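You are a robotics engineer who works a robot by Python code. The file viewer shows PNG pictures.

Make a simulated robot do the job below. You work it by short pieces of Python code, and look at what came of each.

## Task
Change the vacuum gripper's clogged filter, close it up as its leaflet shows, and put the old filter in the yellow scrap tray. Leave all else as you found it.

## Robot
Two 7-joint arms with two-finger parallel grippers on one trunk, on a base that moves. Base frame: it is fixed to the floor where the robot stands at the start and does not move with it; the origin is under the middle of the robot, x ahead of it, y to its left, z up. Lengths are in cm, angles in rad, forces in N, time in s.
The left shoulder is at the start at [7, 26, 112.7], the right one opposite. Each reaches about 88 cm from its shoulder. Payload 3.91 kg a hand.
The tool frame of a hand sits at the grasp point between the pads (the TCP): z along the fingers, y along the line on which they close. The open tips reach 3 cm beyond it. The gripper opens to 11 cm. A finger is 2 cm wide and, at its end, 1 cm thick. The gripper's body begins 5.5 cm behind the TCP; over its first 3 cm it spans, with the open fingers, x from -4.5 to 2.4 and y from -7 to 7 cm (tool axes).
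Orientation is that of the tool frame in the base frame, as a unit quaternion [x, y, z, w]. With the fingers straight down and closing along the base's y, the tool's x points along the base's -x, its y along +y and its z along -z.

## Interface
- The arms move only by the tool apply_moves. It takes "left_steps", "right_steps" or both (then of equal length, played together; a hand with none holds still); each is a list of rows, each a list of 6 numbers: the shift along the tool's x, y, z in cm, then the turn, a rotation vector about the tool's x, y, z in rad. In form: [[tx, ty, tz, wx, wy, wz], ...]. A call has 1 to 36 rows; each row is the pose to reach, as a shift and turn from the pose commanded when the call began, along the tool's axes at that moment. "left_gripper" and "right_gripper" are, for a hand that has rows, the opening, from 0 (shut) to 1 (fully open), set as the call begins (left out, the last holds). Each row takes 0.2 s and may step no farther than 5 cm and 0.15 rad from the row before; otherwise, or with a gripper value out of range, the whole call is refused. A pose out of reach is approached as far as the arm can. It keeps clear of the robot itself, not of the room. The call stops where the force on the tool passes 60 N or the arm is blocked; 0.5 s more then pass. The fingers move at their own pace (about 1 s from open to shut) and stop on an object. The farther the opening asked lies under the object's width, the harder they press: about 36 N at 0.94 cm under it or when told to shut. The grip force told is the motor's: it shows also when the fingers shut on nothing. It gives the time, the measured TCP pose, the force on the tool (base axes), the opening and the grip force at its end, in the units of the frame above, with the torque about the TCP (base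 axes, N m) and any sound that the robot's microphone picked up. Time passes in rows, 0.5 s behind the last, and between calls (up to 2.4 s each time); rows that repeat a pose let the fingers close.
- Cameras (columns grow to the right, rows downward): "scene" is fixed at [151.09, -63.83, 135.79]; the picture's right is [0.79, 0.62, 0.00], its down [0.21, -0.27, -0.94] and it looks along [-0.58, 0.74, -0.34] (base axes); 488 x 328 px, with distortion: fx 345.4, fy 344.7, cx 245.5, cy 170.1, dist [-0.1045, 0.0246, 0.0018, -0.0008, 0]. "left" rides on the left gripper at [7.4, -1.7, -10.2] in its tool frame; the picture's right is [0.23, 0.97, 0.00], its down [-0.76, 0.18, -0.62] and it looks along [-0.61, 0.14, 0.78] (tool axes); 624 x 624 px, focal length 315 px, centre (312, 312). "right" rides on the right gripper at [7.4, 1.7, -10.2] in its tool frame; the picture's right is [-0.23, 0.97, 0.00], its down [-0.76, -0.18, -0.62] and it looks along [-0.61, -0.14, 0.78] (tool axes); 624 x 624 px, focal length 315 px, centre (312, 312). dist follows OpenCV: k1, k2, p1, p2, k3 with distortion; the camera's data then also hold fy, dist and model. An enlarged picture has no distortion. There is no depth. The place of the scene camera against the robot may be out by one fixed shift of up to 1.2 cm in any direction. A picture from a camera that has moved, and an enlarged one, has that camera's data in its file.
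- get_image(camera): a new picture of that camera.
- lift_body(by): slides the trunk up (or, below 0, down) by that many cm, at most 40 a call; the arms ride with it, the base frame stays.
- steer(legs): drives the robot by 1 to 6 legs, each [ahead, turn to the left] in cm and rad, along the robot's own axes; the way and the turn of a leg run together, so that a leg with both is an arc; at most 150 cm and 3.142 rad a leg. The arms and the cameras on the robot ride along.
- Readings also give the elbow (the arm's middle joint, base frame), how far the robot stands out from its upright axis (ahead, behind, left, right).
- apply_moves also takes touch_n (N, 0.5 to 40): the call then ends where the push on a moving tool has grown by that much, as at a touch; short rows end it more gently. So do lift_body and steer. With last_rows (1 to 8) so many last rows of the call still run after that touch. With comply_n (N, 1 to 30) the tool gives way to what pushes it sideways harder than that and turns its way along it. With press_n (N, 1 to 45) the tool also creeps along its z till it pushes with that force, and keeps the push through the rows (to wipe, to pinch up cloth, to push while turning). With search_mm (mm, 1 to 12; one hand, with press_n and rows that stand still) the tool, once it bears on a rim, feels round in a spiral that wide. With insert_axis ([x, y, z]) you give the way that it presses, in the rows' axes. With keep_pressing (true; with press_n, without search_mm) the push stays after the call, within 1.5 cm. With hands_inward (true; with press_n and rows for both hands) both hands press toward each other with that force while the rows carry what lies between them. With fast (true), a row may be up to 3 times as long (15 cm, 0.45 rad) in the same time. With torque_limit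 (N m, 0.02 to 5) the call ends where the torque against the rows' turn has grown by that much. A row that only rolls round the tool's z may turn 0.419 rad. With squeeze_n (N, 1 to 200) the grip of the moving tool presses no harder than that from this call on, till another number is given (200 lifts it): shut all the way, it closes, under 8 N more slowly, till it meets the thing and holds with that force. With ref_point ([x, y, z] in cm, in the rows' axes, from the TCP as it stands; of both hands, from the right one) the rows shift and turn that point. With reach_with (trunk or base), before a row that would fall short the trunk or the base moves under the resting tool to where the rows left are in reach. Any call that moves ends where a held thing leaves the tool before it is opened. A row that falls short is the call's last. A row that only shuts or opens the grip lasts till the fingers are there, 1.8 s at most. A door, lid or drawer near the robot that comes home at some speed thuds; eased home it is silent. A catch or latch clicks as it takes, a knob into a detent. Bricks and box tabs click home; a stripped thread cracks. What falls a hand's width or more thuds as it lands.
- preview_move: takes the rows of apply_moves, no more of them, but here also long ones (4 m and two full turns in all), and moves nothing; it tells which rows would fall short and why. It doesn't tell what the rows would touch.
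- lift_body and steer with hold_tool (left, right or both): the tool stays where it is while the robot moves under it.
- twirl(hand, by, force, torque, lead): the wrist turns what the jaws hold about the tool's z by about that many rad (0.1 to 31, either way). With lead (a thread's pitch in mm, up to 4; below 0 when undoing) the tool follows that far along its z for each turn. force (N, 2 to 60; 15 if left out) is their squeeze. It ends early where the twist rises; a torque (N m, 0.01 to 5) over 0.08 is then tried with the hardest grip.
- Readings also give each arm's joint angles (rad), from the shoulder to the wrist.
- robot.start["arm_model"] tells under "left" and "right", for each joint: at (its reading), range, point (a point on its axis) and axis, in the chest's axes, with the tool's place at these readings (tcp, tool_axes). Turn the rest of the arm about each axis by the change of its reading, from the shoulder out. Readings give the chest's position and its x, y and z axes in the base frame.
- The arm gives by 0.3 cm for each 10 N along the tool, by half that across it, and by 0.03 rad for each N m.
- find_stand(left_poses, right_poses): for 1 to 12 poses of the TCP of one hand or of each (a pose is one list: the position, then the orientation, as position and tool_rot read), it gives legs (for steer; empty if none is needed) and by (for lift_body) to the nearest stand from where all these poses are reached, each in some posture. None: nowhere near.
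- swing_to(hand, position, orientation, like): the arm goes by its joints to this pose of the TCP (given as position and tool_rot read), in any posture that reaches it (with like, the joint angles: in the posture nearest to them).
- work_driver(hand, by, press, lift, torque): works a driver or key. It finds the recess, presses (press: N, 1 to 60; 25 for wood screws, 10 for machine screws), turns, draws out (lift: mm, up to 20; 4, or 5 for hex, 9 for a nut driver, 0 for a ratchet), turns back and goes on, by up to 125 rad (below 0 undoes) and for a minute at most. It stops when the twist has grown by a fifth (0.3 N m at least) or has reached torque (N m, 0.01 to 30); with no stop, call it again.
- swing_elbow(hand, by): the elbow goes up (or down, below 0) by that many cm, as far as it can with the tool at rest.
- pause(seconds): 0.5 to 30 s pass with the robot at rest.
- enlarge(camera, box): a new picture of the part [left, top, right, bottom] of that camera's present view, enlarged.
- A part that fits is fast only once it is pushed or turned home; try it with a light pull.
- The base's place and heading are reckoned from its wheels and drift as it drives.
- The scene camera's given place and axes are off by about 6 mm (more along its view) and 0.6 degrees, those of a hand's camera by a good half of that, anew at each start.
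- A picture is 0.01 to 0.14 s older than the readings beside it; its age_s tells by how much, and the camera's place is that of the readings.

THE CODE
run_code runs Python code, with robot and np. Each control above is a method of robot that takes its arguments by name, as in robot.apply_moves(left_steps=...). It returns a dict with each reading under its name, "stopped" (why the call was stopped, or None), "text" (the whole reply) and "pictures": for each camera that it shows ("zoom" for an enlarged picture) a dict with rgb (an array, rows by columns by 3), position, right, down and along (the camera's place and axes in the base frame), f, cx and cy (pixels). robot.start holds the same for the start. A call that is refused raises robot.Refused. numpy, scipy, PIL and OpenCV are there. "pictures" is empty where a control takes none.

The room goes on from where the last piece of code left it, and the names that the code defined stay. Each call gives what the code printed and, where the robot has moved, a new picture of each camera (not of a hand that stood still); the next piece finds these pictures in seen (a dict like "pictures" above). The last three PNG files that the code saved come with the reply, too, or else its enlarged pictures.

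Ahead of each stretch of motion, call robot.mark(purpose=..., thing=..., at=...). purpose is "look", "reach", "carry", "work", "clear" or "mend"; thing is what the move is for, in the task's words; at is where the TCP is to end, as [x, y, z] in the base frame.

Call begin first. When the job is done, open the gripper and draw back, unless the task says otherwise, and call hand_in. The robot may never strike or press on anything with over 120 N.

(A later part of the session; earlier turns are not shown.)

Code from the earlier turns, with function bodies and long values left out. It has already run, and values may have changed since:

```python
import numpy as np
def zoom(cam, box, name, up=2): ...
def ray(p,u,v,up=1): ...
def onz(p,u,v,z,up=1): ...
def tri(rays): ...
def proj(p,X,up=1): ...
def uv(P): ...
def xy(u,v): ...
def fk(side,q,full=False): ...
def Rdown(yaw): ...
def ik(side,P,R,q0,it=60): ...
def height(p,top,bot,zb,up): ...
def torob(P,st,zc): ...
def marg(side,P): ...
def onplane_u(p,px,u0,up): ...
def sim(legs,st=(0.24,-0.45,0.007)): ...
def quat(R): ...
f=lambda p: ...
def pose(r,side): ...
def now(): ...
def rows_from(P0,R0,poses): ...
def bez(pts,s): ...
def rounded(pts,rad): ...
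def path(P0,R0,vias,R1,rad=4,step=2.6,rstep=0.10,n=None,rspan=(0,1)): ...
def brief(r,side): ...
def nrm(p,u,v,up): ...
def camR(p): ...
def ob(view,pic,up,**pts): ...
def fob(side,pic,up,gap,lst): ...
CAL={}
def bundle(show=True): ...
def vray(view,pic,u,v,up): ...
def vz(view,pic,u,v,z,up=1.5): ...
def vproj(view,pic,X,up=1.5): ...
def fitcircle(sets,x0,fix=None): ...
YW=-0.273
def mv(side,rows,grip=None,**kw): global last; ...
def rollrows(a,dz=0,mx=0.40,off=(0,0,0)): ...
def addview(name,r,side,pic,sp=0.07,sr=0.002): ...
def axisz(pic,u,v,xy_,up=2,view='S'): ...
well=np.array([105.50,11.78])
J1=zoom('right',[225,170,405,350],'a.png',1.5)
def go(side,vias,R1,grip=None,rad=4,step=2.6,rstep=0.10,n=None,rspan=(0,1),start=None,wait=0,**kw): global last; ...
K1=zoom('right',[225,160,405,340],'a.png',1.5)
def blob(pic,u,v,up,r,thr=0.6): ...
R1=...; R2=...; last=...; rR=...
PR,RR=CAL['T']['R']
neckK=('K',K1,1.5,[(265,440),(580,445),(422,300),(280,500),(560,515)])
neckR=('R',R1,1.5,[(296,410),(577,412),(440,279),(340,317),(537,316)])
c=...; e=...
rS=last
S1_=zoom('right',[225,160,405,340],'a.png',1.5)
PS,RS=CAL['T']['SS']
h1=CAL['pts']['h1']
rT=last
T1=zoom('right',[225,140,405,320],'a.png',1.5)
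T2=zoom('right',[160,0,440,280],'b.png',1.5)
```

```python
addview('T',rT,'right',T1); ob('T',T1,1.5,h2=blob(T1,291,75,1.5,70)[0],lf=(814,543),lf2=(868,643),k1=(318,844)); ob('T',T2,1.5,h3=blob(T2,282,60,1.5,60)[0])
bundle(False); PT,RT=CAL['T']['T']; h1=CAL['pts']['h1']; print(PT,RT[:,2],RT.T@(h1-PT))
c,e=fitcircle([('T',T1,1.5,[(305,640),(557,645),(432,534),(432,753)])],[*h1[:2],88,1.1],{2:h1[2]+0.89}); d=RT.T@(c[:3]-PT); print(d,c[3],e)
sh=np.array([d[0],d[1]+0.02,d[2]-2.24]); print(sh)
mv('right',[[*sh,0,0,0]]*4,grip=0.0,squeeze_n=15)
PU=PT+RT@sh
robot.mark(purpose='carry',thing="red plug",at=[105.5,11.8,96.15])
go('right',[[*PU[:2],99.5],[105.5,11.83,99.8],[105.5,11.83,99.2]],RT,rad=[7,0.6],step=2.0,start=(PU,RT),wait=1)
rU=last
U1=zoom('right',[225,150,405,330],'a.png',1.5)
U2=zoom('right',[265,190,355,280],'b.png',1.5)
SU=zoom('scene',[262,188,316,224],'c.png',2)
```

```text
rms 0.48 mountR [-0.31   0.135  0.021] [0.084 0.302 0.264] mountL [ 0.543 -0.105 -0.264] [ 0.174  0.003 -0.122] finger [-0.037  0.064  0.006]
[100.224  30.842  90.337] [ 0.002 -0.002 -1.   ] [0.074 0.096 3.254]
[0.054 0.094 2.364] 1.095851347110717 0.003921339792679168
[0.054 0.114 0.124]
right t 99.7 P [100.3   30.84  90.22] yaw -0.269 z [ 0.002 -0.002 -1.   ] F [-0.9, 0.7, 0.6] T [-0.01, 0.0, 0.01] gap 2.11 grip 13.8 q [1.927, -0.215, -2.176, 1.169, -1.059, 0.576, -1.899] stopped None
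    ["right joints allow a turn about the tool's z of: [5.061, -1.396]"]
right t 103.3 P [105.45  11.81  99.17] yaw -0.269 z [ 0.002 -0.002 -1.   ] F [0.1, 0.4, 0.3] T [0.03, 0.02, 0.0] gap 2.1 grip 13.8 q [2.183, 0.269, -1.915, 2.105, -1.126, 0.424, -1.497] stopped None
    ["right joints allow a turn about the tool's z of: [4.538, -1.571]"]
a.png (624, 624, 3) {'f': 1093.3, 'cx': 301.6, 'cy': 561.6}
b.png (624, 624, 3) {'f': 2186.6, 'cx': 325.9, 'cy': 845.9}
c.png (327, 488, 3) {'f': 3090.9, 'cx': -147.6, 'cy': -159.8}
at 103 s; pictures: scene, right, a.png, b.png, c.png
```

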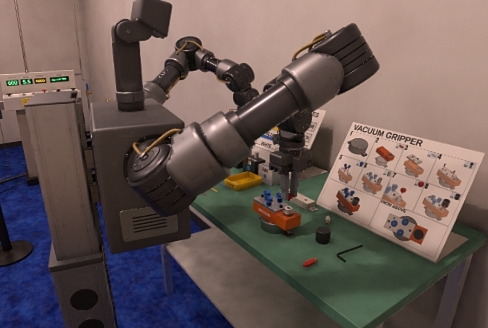

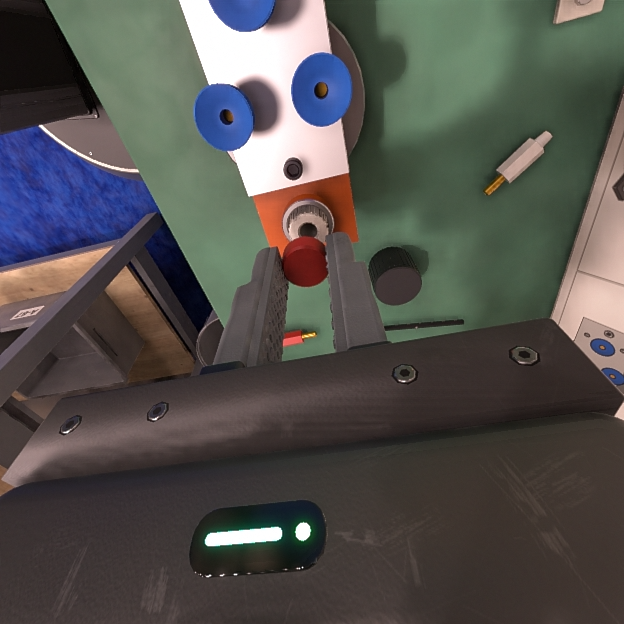

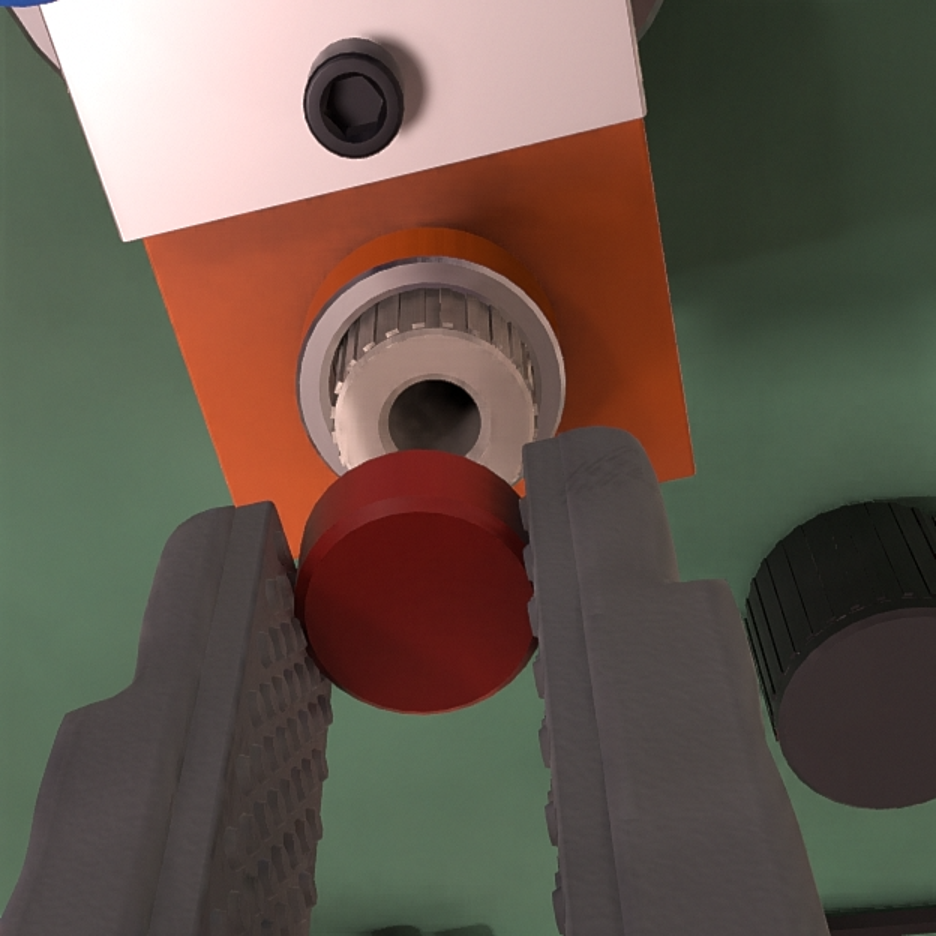

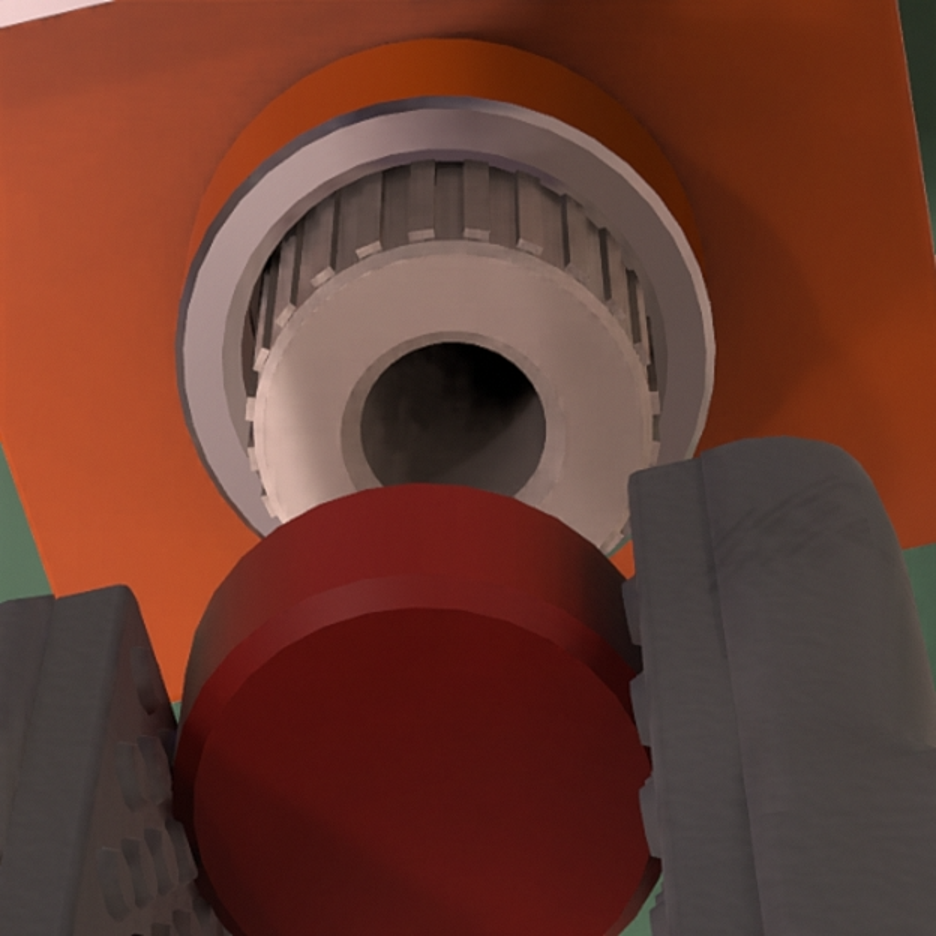

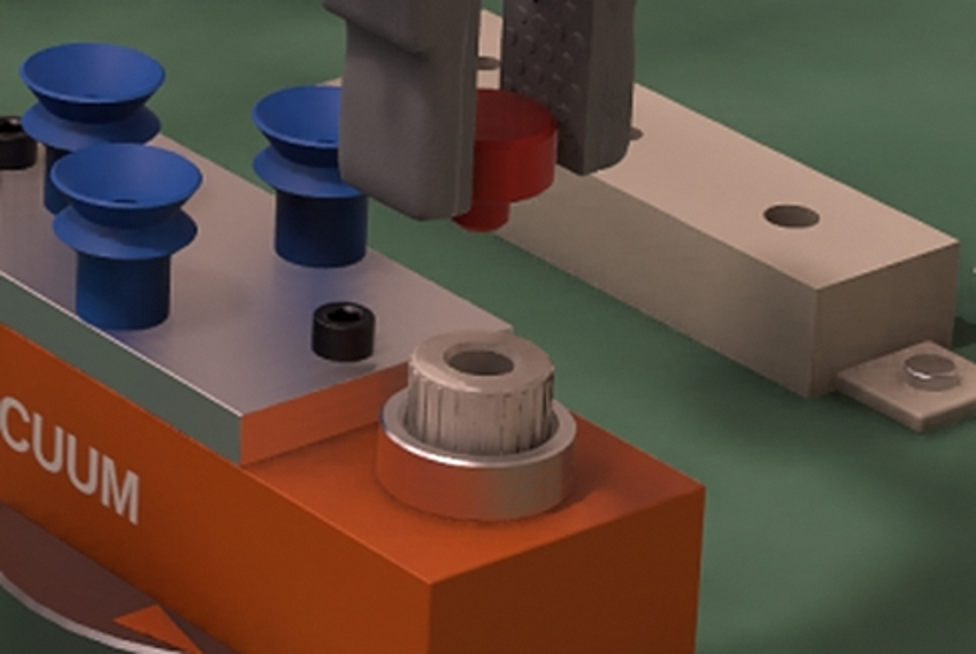

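```python
addview('U',rU,'right',U1); ob('U',U1,1.5,pf=(122,242),pb=(647,116),screw=(353.5,105),bb=(695,475))
ob('U',seen['right'],1,cupf=(226,116),cupb=(321,89.5),wtip=(486.5,192.5))
bundle(False); PU,RU=CAL['T']['U']; print(PU,RU[:,2])
c,e=fitcircle([('U',U2,1.5,[(341,432),(567,436),(452,331)])],[*well,93,0.6],{2:93.02}); bore=RU.T@(c[:3]-PU); print('bore',c,bore)
c2,e=fitcircle([('U',U2,1.5,[(360,430),(547,432),(452,342)])],[*well,93,0.6],{2:92.92}); print('bore',c2,RU.T@(c2[:3]-PU))
c3,e=fitcircle([('U',U1,1.5,[(294,603),(420,496),(420,714),(510,538),(520,668),(330,683)])],[*well,97,1.1],{2:PU[2]-2.24}); print('plug',RU.T@(c3[:3]-PU),c3[3],e)
print(vproj('S',SU,c[:3],2),vproj('S',SU,c[:3]+[0,0,2.3],2),vproj('S',SU,c3[:3]-[0,0,1.65],2))
```

```text
rms 0.48 mountR [-0.308  0.136  0.022] [0.074 0.302 0.265] mountL [ 0.544 -0.104 -0.264] [ 0.172  0.001 -0.121] finger [-0.037  0.064  0.006]
[105.393  11.813  99.226] [ 0.003 -0.002 -1.   ]
bore [105.54   11.848  93.02    0.601] [-0.113  0.082  6.206]
bore [105.539  11.845  92.92    0.499] [-0.113  0.08   6.306]
plug [ 0.013 -0.041  2.24 ] 1.0801213198173774 0.0186809148652185
[484.364 364.064] [491.107 227.809] [479.289 225.554]
at 103 s; pictures: none, as the robot has not moved
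```

```python
mv('right',[[-0.09,0.085,d,0,0,0] for d in (0.4,0.9,1.4,1.85,2.2,2.45,2.7,2.9,3.1,3.25,3.4)],touch_n=4.5)
rV=last
V1=zoom('right',[225,160,405,340],'a.png',1.5)
SV=zoom('scene',[262,188,316,224],'c.png',2)
```

```text
right t 105.9 P [105.49  11.83  96.2 ] yaw -0.269 z [ 0.002 -0.002 -1.   ] F [0.0, 0.0, -0.2] T [-0.03, -0.02, 0.01] gap 2.1 grip 14.1 q [2.119, 0.258, -1.937, 2.114, -1.117, 0.346, -1.491] stopped stopped in row 11 (right hand): the force on the tool changed by as much as was asked; the commanded pose now lies on the row's line, as far along as the tool got
    ["right joints allow a turn about the tool's z of: [4.363, -1.571]", "stopped in row 11 (right hand): the force on the tool changed by as much as was asked; the commanded pose now lies on the row's line, as far along as the tool got"]
a.png (624, 624, 3) {'f': 1093.3, 'cx': 301.6, 'cy': 526.9}
c.png (327, 488, 3) {'f': 3090.9, 'cx': -147.6, 'cy': -159.8}
at 106 s; pictures: scene, right, a.png, c.png
```

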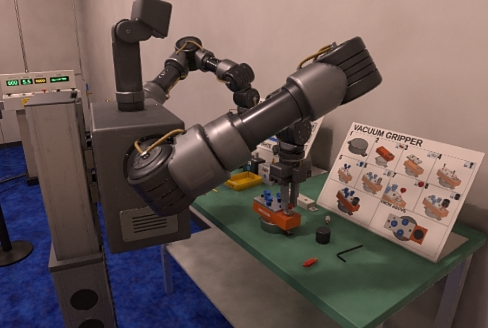

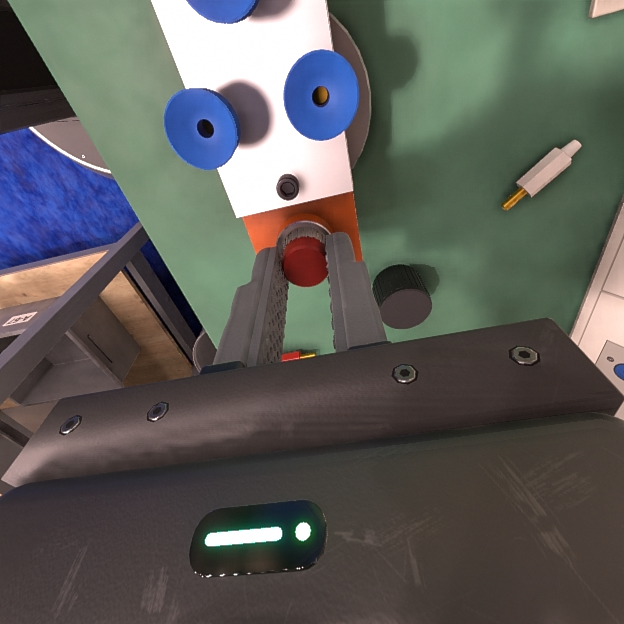

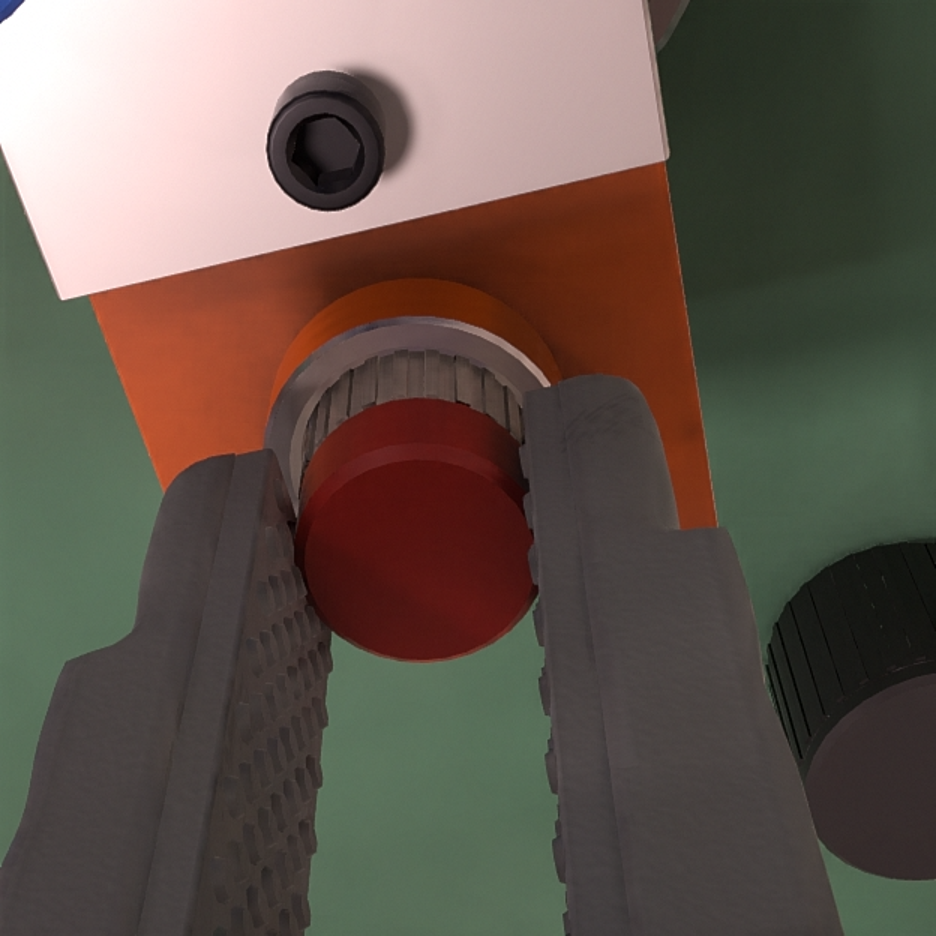

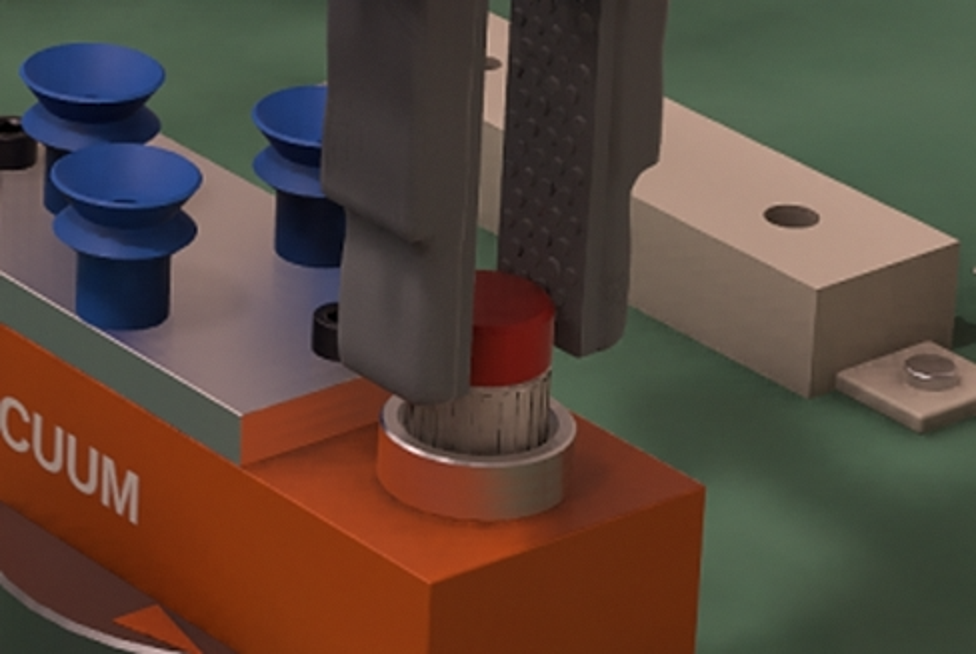

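```python
addview('V',rV,'right',V1); ob('V',V1,1.5,pf=(61,300),pb=(670,158),screw=(326,151))
ob('V',seen['right'],1,cupf=(205.5,128.5),cupb=(320.5,96.5),wtip=(503.5,207.5))
bundle(False); PV,RV=CAL['T']['V']; print(PV)
c,e=fitcircle([('J',J1,1.5,[(191,535),(648,545),(420,350),(420,737)])],[115,14.8,88.2,1.9],{3:1.9}); print(c); capT=c[:3]
robot.mark(purpose='reach',thing="vacuum gripper's filter cap",at=[float(capT[0]),float(capT[1]),89.65])
go('right',[[*PV[:2],99.3],[*capT[:2],99],[*capT[:2],89.8]],Rdown(0.8),grip=0.47,rad=[2.2,5.5],step=1.8,rstep=0.1,rspan=(0.1,0.9),start=(PV,RV),wait=2)
rW=last
W1=zoom('right',[225,170,405,350],'a.png',1.5)
SW=zoom('scene',[262,188,316,224],'c.png',2)
```

```text
rms 0.47 mountR [-0.307  0.135  0.022] [0.071 0.305 0.266] mountL [ 0.543 -0.104 -0.264] [ 0.173  0.001 -0.121] finger [-0.036  0.064  0.006]
[105.465  11.887  96.222]
[115.078  14.862  88.232   1.9  ]
right t 110.1 P [115.3   14.9   89.91] yaw 0.795 z [ 0.004  0.002 -1.   ] F [0.4, -0.4, 1.0] T [-0.02, -0.01, 0.02] gap 5.2 grip 0.1 q [2.028, 0.367, -2.171, 1.93, -1.035, 0.255, -2.89] stopped None
    ["right joints allow a turn about the tool's z of: [5.934, -0.175]"]
a.png (624, 624, 3) {'f': 1093.3, 'cx': 301.6, 'cy': 492.3}
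c.png (327, 488, 3) {'f': 3090.9, 'cx': -147.6, 'cy': -159.8}
at 110 s; pictures: scene, right, a.png, c.png
```

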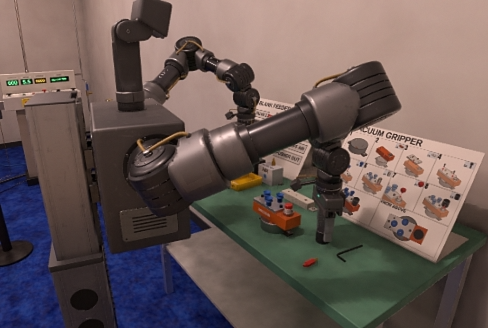

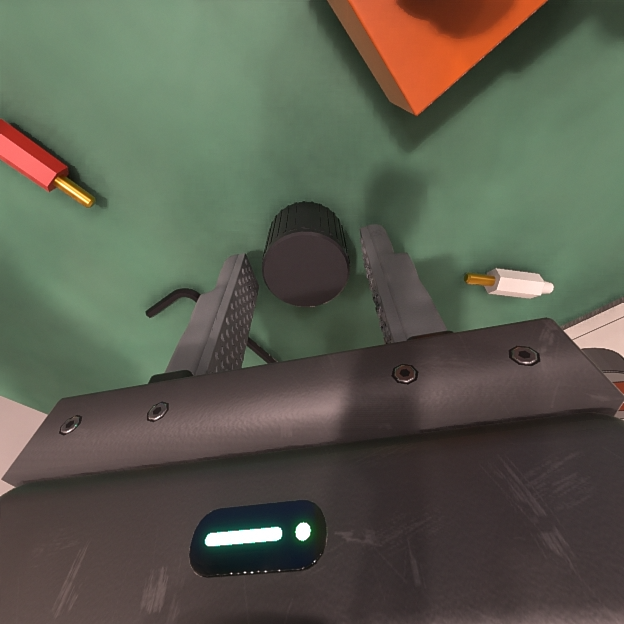

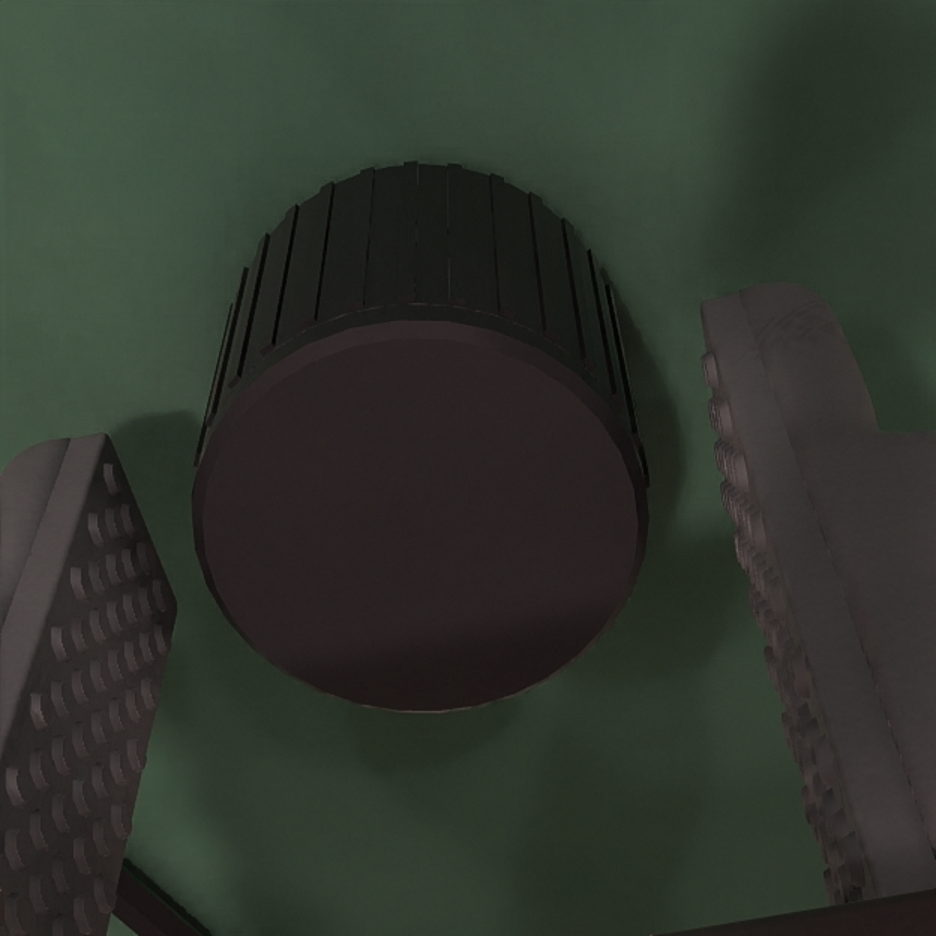

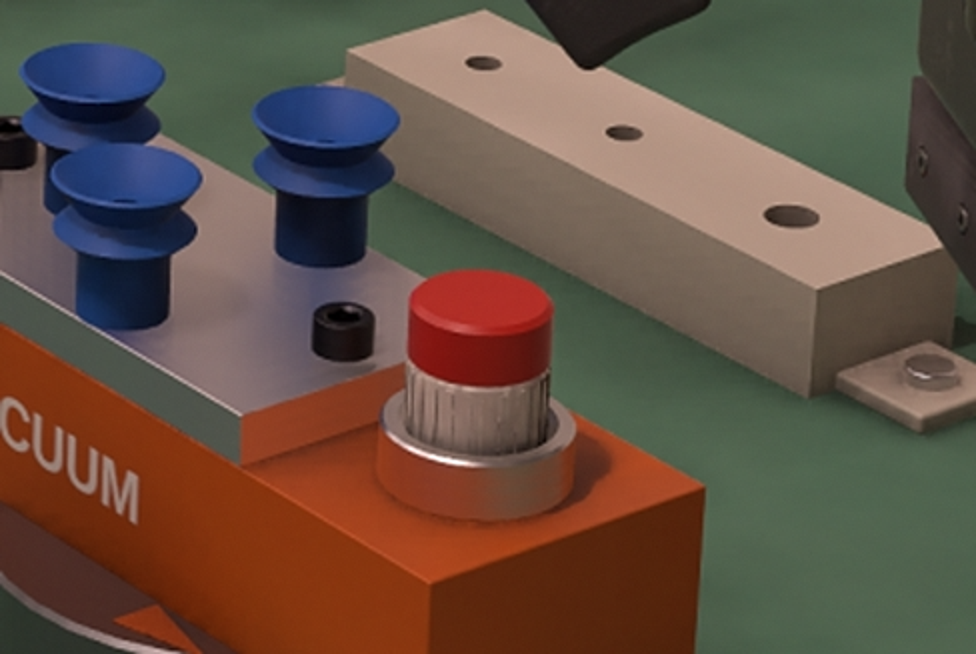

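```python
addview('W',rW,'right',W1); ob('W',seen['right'],1,bb=(415.5,115),rtip=(93.5,204),keyend=(147.5,314),wtip=(466.5,279))
bundle(False); PW,RW=CAL['T']['W']
c,e=fitcircle([('W',W1,1.5,[(191,510),(650,518),(421,320),(421,713)])],[115,14.8,88.2,1.9],{3:1.9}); d=RW.T@(c[:3]-PW); print(c,e,d)
c2,e=fitcircle([('W',W1,1.5,[(191,510),(650,518),(421,320),(421,713)])],[115,14.8,88.2,1.9],{2:88.23}); d2=RW.T@(c2[:3]-PW); print(c2,e,d2)
d=(d+d2)/2; sh=np.array([d[0],d[1]+0.015,d[2]-1.42]); print(sh)
mv('right',[[*sh,0,0,0]]*4,grip=0.0,squeeze_n=25)
PX=PW+RW@sh; well=np.array([105.52,11.79])
robot.mark(purpose='carry',thing="vacuum gripper's filter cap",at=[105.52,11.79,96.6])
go('right',[[*PX[:2],101],[*well,101],[*well,99.8]],Rdown(1.1),rad=[5,1.2],step=1.8,start=(PX,RW),wait=1)
rX=last
X1=zoom('right',[225,170,405,350],'a.png',1.5)
X2=zoom('right',[240,20,550,250],'b.png',1.5)
SX=zoom('scene',[262,184,316,220],'c.png',2)
```

```text
rms 0.47 mountR [-0.304  0.133  0.019] [0.07  0.314 0.267] mountL [ 0.546 -0.105 -0.266] [ 0.168  0.003 -0.123] finger [-0.036  0.065  0.006]
[115.044  14.847  88.352   1.9  ] 0.006172537186822646 [0.14  0.03  1.574]
[115.108  14.885  88.23    1.92 ] 0.006221243420052813 [0.068 0.011 1.695]
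[0.104 0.035 0.215]
right t 111.6 P [115.21  14.7   89.65] yaw 0.795 z [ 0.004  0.002 -1.   ] F [-0.2, -1.2, -0.2] T [0.01, -0.01, 0.01] gap 3.67 grip 20.7 q [2.023, 0.367, -2.171, 1.936, -1.033, 0.246, -2.885] stopped None
    ["right joints allow a turn about the tool's z of: [5.934, -0.175]"]
right t 114.7 P [105.45  11.69  99.69] yaw 1.103 z [ 0.  0. -1.] F [0.6, 0.2, -0.5] T [0.01, 0.01, 0.01] gap 3.67 grip 21.4 q [2.269, 0.244, -2.025, 2.114, -0.997, 0.449, -2.855] stopped None
    ["right joints allow a turn about the tool's z of: [5.76, -0.175]"]
a.png (624, 624, 3) {'f': 1093.3, 'cx': 301.6, 'cy': 492.3}
b.png (624, 624, 3) {'f': 634.8, 'cx': 144.9, 'cy': 628.0}
c.png (327, 488, 3) {'f': 3096.0, 'cx': -147.9, 'cy': -124.2}
at 115 s; pictures: scene, right, a.png, b.png, c.png
```

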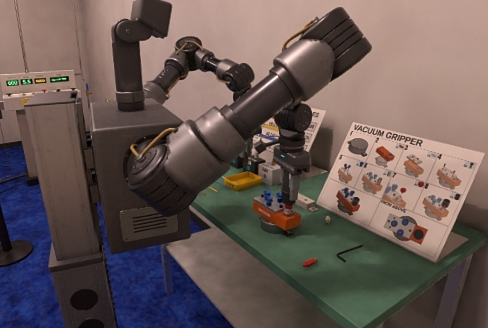

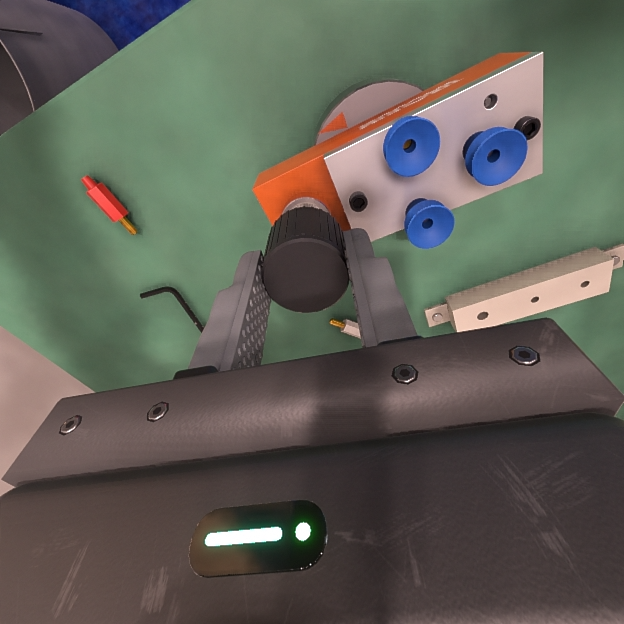

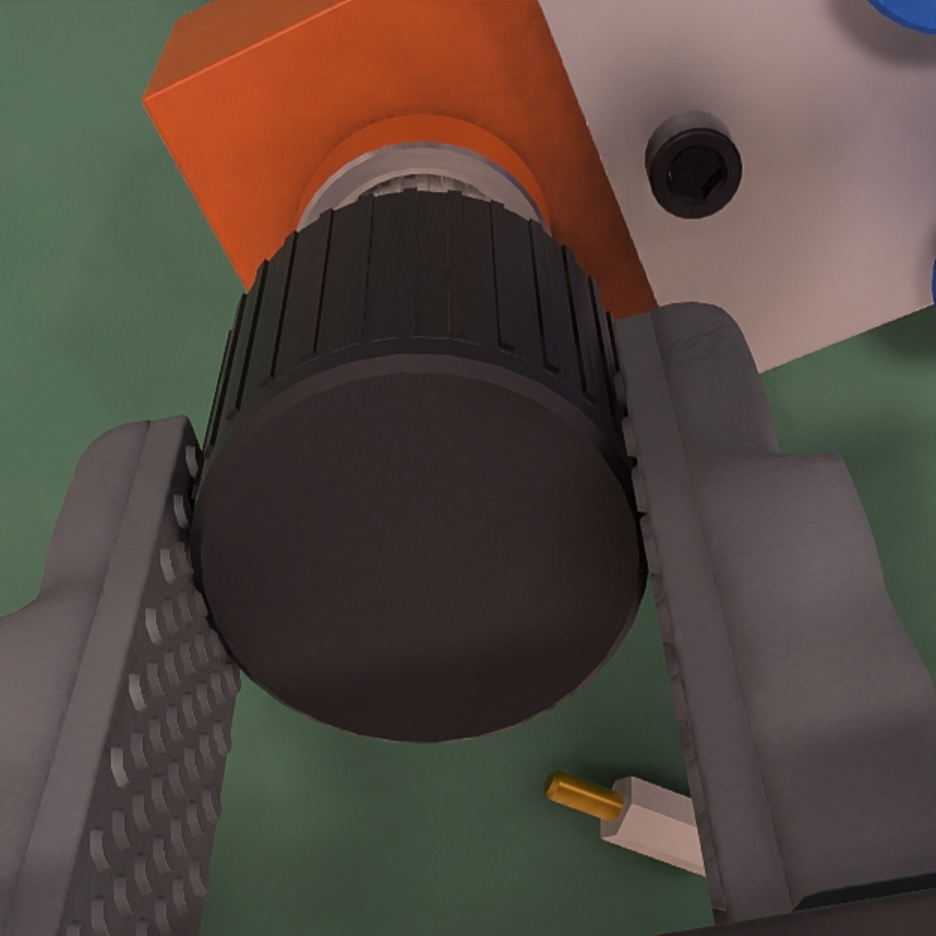

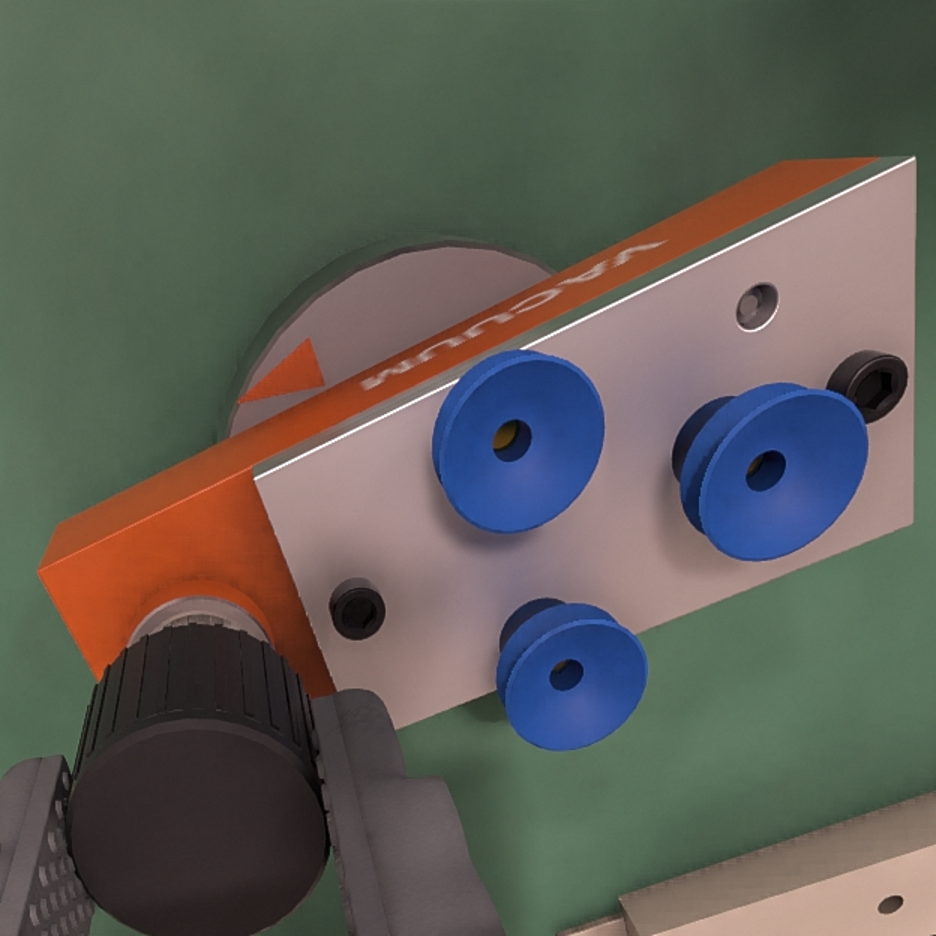

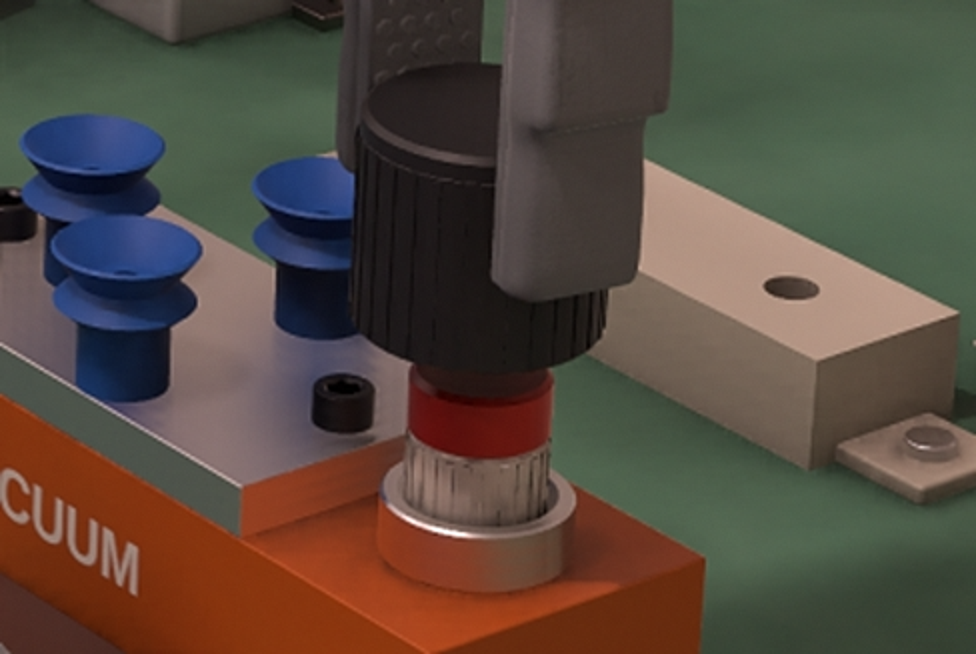

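```python
addview('X',rX,'right',X1); ob('X',X1,1.5,bf=(143,99),screw=(695,174),bf0=(177,20),wtip=(547,785))
ob('X',X2,1.5,pf=(255,479),pf2=(915,157),pin=(758,306),cupf=(512,440.5),cupb=(566.5,675),h2=(890.5,904.5),k0=(619,899))
bundle(False); PX,RX=CAL['T']['X']; print(PX,RX[:,2])
c,e=fitcircle([neckK,neckR,('U',U2,1.5,[(176,350),(717,352),(450,96)])],[*well,92,1.5],{2:92.03}); nk=RX.T@(c[:3]-PX); print('neck',c,e,nk)
c,e=fitcircle([neckK,neckR,('U',U2,1.5,[(176,350),(717,352),(450,96)]),('X',X1,1.5,[(422,141),(298,226),(549,227)])],[*well,92,1.5]); nk=RX.T@(c[:3]-PX); print('neck',c,e,nk)
c,e=fitcircle([('X',X1,1.5,[(191,540),(648,550),(420,353),(423,743)])],[*well,98,1.9],{3:1.9}); ct=RX.T@(c[:3]-PX); print('cap',c,e,ct)
print(vproj('S',SX,[c[0],c[1],95.05],2),vproj('S',SX,PX+RX@nk,2),vproj('S',SX,PX+RX@nk+[0,0,3.0],2))
```

```text
rms 0.47 mountR [-0.298  0.134  0.02 ] [0.048 0.316 0.269] mountL [ 0.549 -0.104 -0.265] [ 0.16  -0.005 -0.122] finger [-0.036  0.065  0.006]
[105.402  11.729  99.703] [-0. -0. -1.]
neck [105.543  11.801  92.03    1.501] 0.017295754788000828 [-0.13  -0.094  7.673]
neck [105.51   11.818  92.102   1.495] 0.01993319639092861 [-0.131 -0.057  7.6  ]
cap [105.45   11.767  98.294   1.9  ] 0.0026901163504144954 [-0.056 -0.026  1.409]
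[483.141 317.074] [479.734 491.241] [488.508 313.925]
at 115 s; pictures: none, as the robot has not moved
```

```python
mv('right',[[-0.085,-0.06,d,0,0,0] for d in (0.4,0.9,1.4,1.9,2.35,2.7,2.95,3.15,3.3,3.45,3.6,3.75)],touch_n=3.5)
rY=last
Y1=zoom('right',[225,170,405,350],'a.png',1.5)
SY=zoom('scene',[262,188,316,224],'c.png',2)
```

```text
right t 117.3 P [105.63  11.87  96.58] yaw 1.103 z [-0.001  0.002 -1.   ] F [-1.3, 2.1, 0.6] T [0.08, 0.02, -0.01] gap 3.67 grip 21.3 q [2.199, 0.236, -2.049, 2.126, -0.986, 0.36, -2.85] stopped stopped in row 10 (right hand): the force on the tool changed by as much as was asked; the commanded pose now lies on the row's line, as far along as the tool got
    ["right joints allow a turn about the tool's z of: [5.76, -0.175]", "stopped in row 10 (right hand): the force on the tool changed by as much as was asked; the commanded pose now lies on the row's line, as far along as the tool got"]
a.png (624, 624, 3) {'f': 1093.3, 'cx': 301.6, 'cy': 492.3}
c.png (327, 488, 3) {'f': 3090.9, 'cx': -147.6, 'cy': -159.8}
at 117 s; pictures: scene, right, a.png, c.png
```

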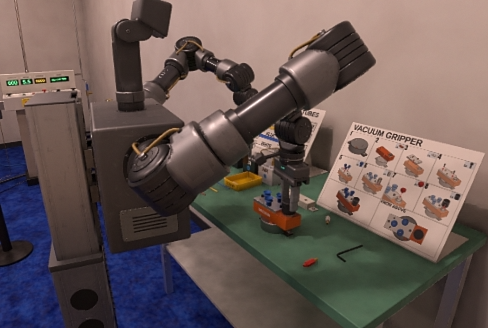

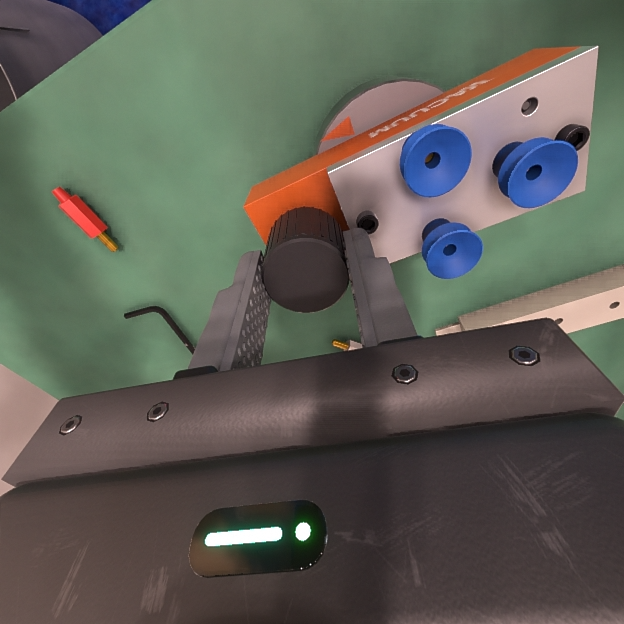

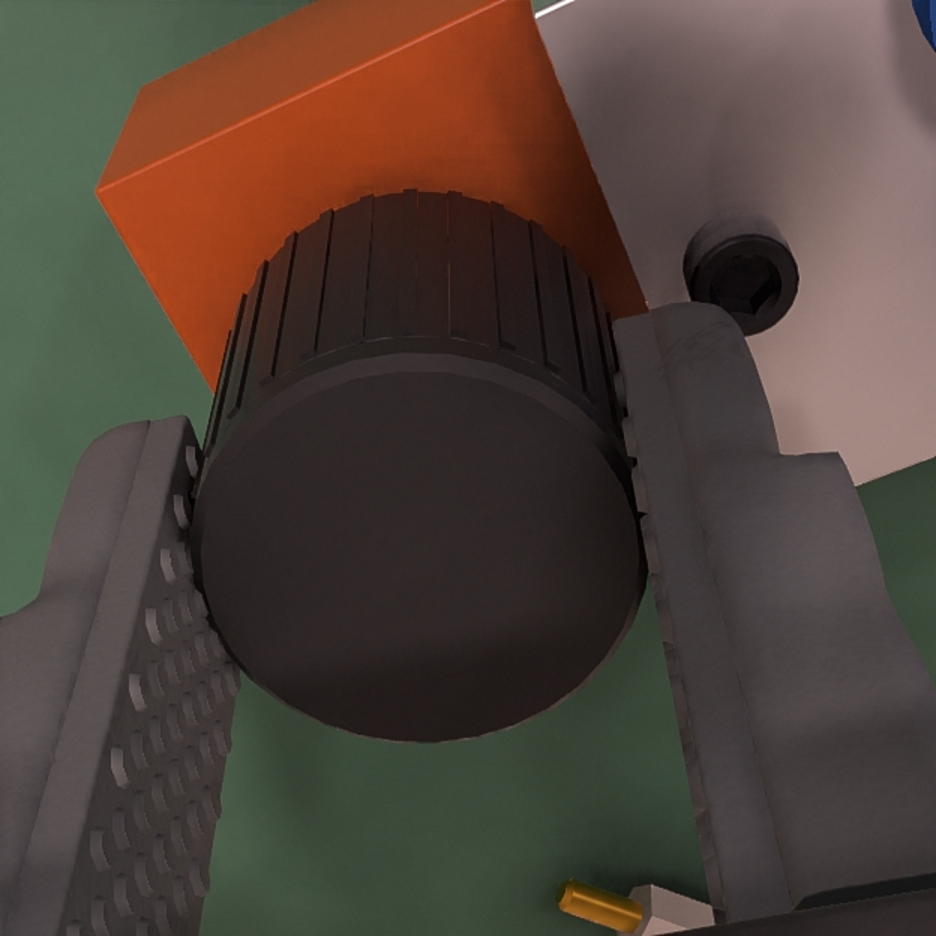

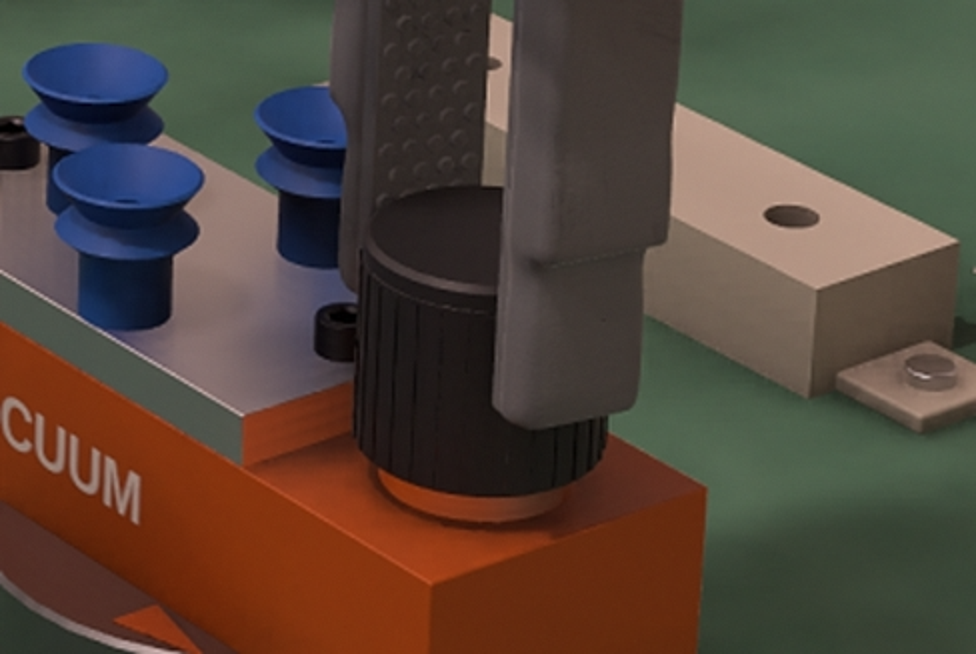

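```python
robot.mark(purpose='work',thing="vacuum gripper's filter cap",at=[105.52,11.79,95.9])
mv('right',rollrows(5.6,0.18,off=(0,0.02,0.08)),torque_limit=0.3)
SY=zoom('scene',[262,188,316,224],'c.png',2)
Y1=zoom('right',[225,170,405,350],'a.png',1.5)
```

```text
right t 120.8 P [105.75  11.78  96.36] yaw 1.783 z [-0.     0.003 -1.   ] F [-3.9, 3.7, 0.1] T [0.0, 0.0, 0.02] gap 3.67 grip 21.8 q [2.037, 0.293, -1.815, 2.117, -1.246, 0.323, 2.73] stopped None
    ["right joints allow a turn about the tool's z of: [0.175, -5.76]"]
c.png (327, 488, 3) {'f': 3090.9, 'cx': -147.6, 'cy': -159.8}
a.png (624, 624, 3) {'f': 1093.3, 'cx': 301.6, 'cy': 492.3}
at 121 s; pictures: scene, right, c.png, a.png
```

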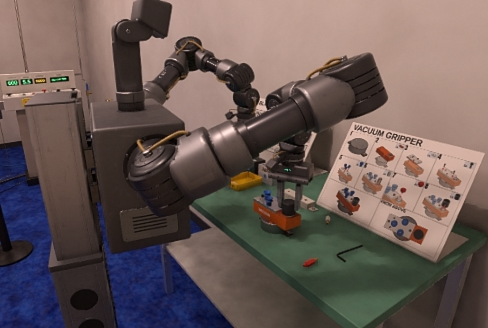

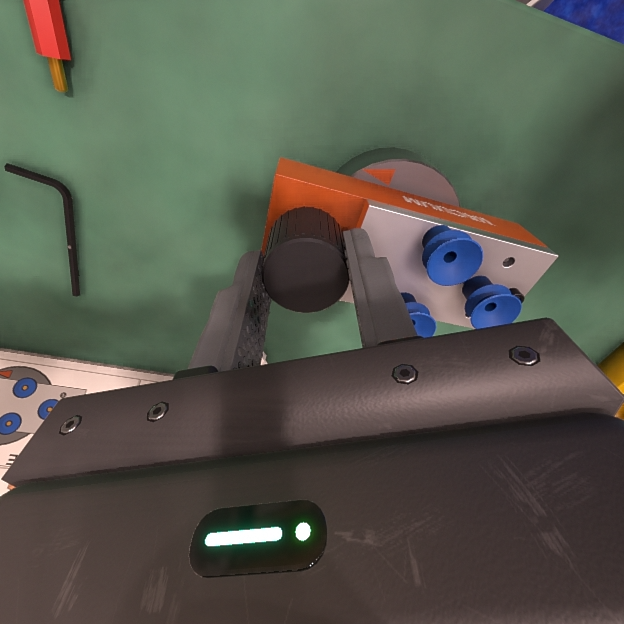

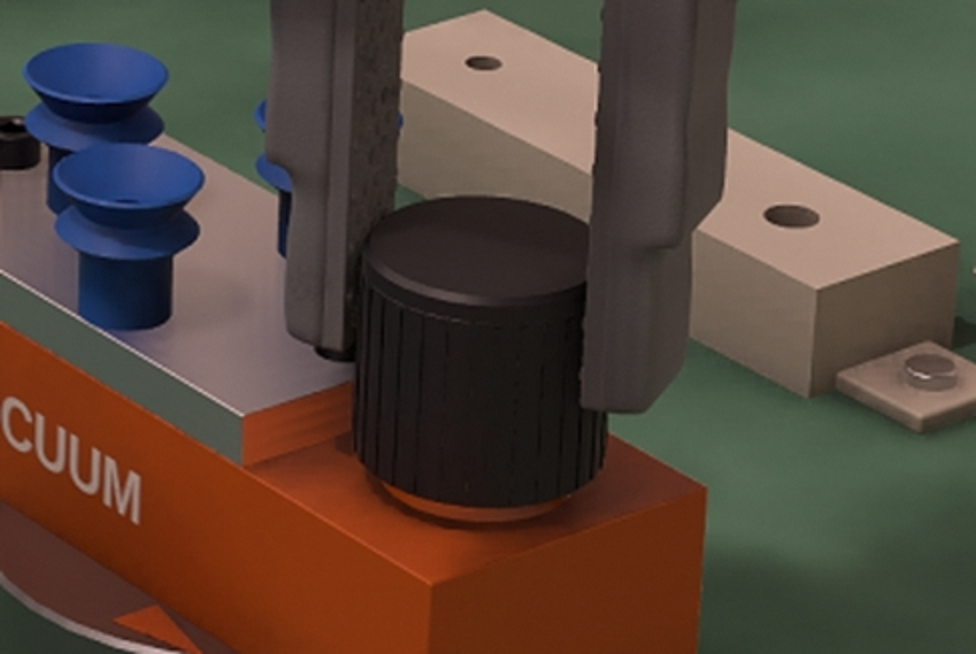

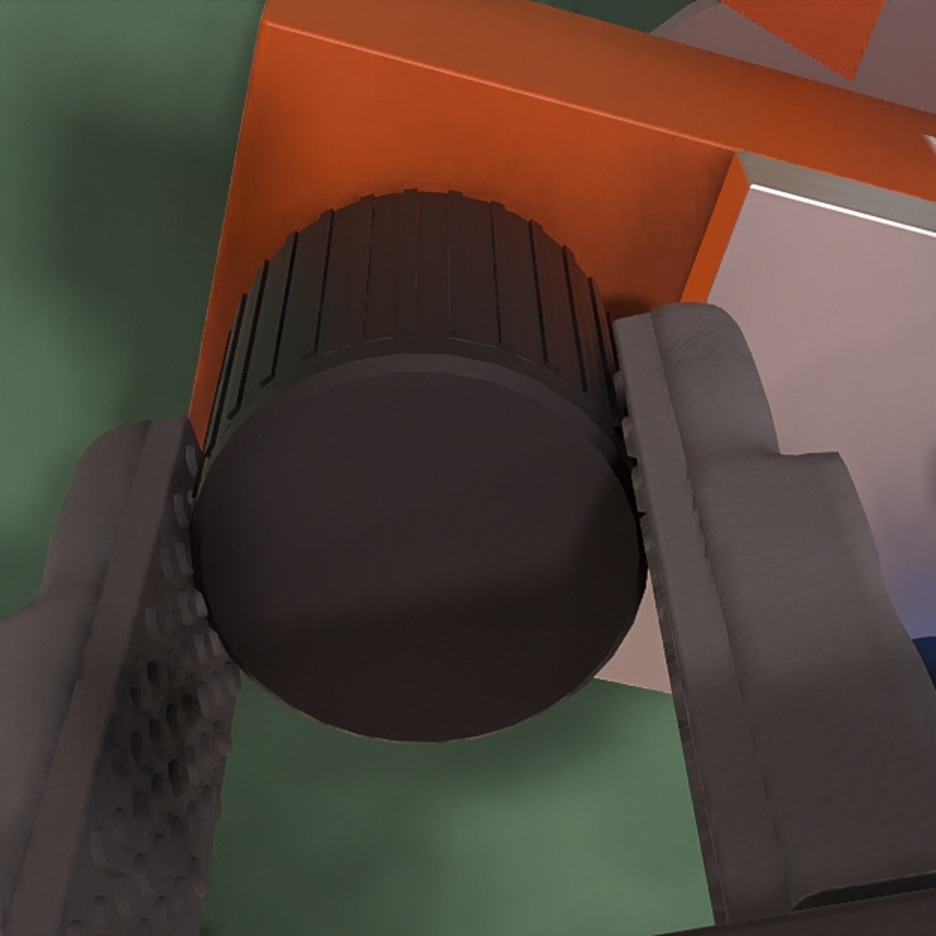

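```python
mv('right',[[-0.04,0.03,-0.04,0,0,0]]*2+rollrows(-5.6,0,off=(-0.05,0.035,-0.05)),grip=0.44)
mv('right',[[0,0,0,0,0,0]]*2+rollrows(5.6,0.19),grip=0.0,squeeze_n=25,torque_limit=0.3)
SY=zoom('scene',[262,188,316,224],'b.png',2)
if last['stopped'] is None:
    P,R=pose(last,'right'); f=R.T@np.array(last['right_ft_force'])*0.01
    mv('right',[[0,0,0,0,0,0]]*2+rollrows(-5.6,0,off=(f[0],f[1],0)),grip=0.44)
    mv('right',[[0,0,0,0,0,0]]*2+rollrows(5.6,0.19),grip=0.0,squeeze_n=25,torque_limit=0.3)
SY=zoom('scene',[262,188,316,224],'c.png',2)
Y1=zoom('right',[225,170,405,350],'a.png',1.5)
```

```text
right t 125.7 P [105.56  11.66  96.4 ] yaw 1.106 z [-0.002 -0.001 -1.   ] F [-0.2, 0.6, 0.1] T [-0.06, -0.03, 0.0] gap 4.84 grip 0.1 q [2.192, 0.237, -2.042, 2.124, -0.995, 0.361, -2.854] stopped None
    ["right joints allow a turn about the tool's z of: [5.76, -0.175]"]
right t 130.4 P [105.67  11.66  96.16] yaw 1.789 z [ 0.002 -0.001 -1.   ] F [-1.1, -0.5, 1.3] T [0.01, 0.01, 0.05] gap 3.71 grip 20.7 q [2.028, 0.29, -1.81, 2.112, -1.255, 0.323, 2.721] stopped None
    ["right joints allow a turn about the tool's z of: [0.175, -5.76]"]
b.png (327, 488, 3) {'f': 3090.9, 'cx': -147.6, 'cy': -159.8}
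right t 134.8 P [105.47  11.81  95.94] yaw 1.103 z [-0.002 -0.001 -1.   ] F [-0.3, -0.1, -0.2] T [-0.01, -0.03, -0.02] gap 4.88 grip 0.2 q [2.183, 0.236, -2.039, 2.124, -1.0, 0.353, -2.85] stopped None
    ["right joints allow a turn about the tool's z of: [5.76, -0.175]"]
right t 139.4 P [105.7   11.69  95.93] yaw 1.789 z [ 0.002 -0.001 -1.   ] F [0.4, -0.9, 0.2] T [-0.03, 0.03, 0.02] gap 3.69 grip 23.2 q [2.028, 0.288, -1.819, 2.117, -1.246, 0.318, 2.724] stopped None
    ["right joints allow a turn about the tool's z of: [0.175, -5.76]"]
c.png (327, 488, 3) {'f': 3090.9, 'cx': -147.6, 'cy': -159.8}
a.png (624, 624, 3) {'f': 1093.3, 'cx': 301.6, 'cy': 492.3}
at 139 s; pictures: scene, right, b.png, c.png, a.png
```

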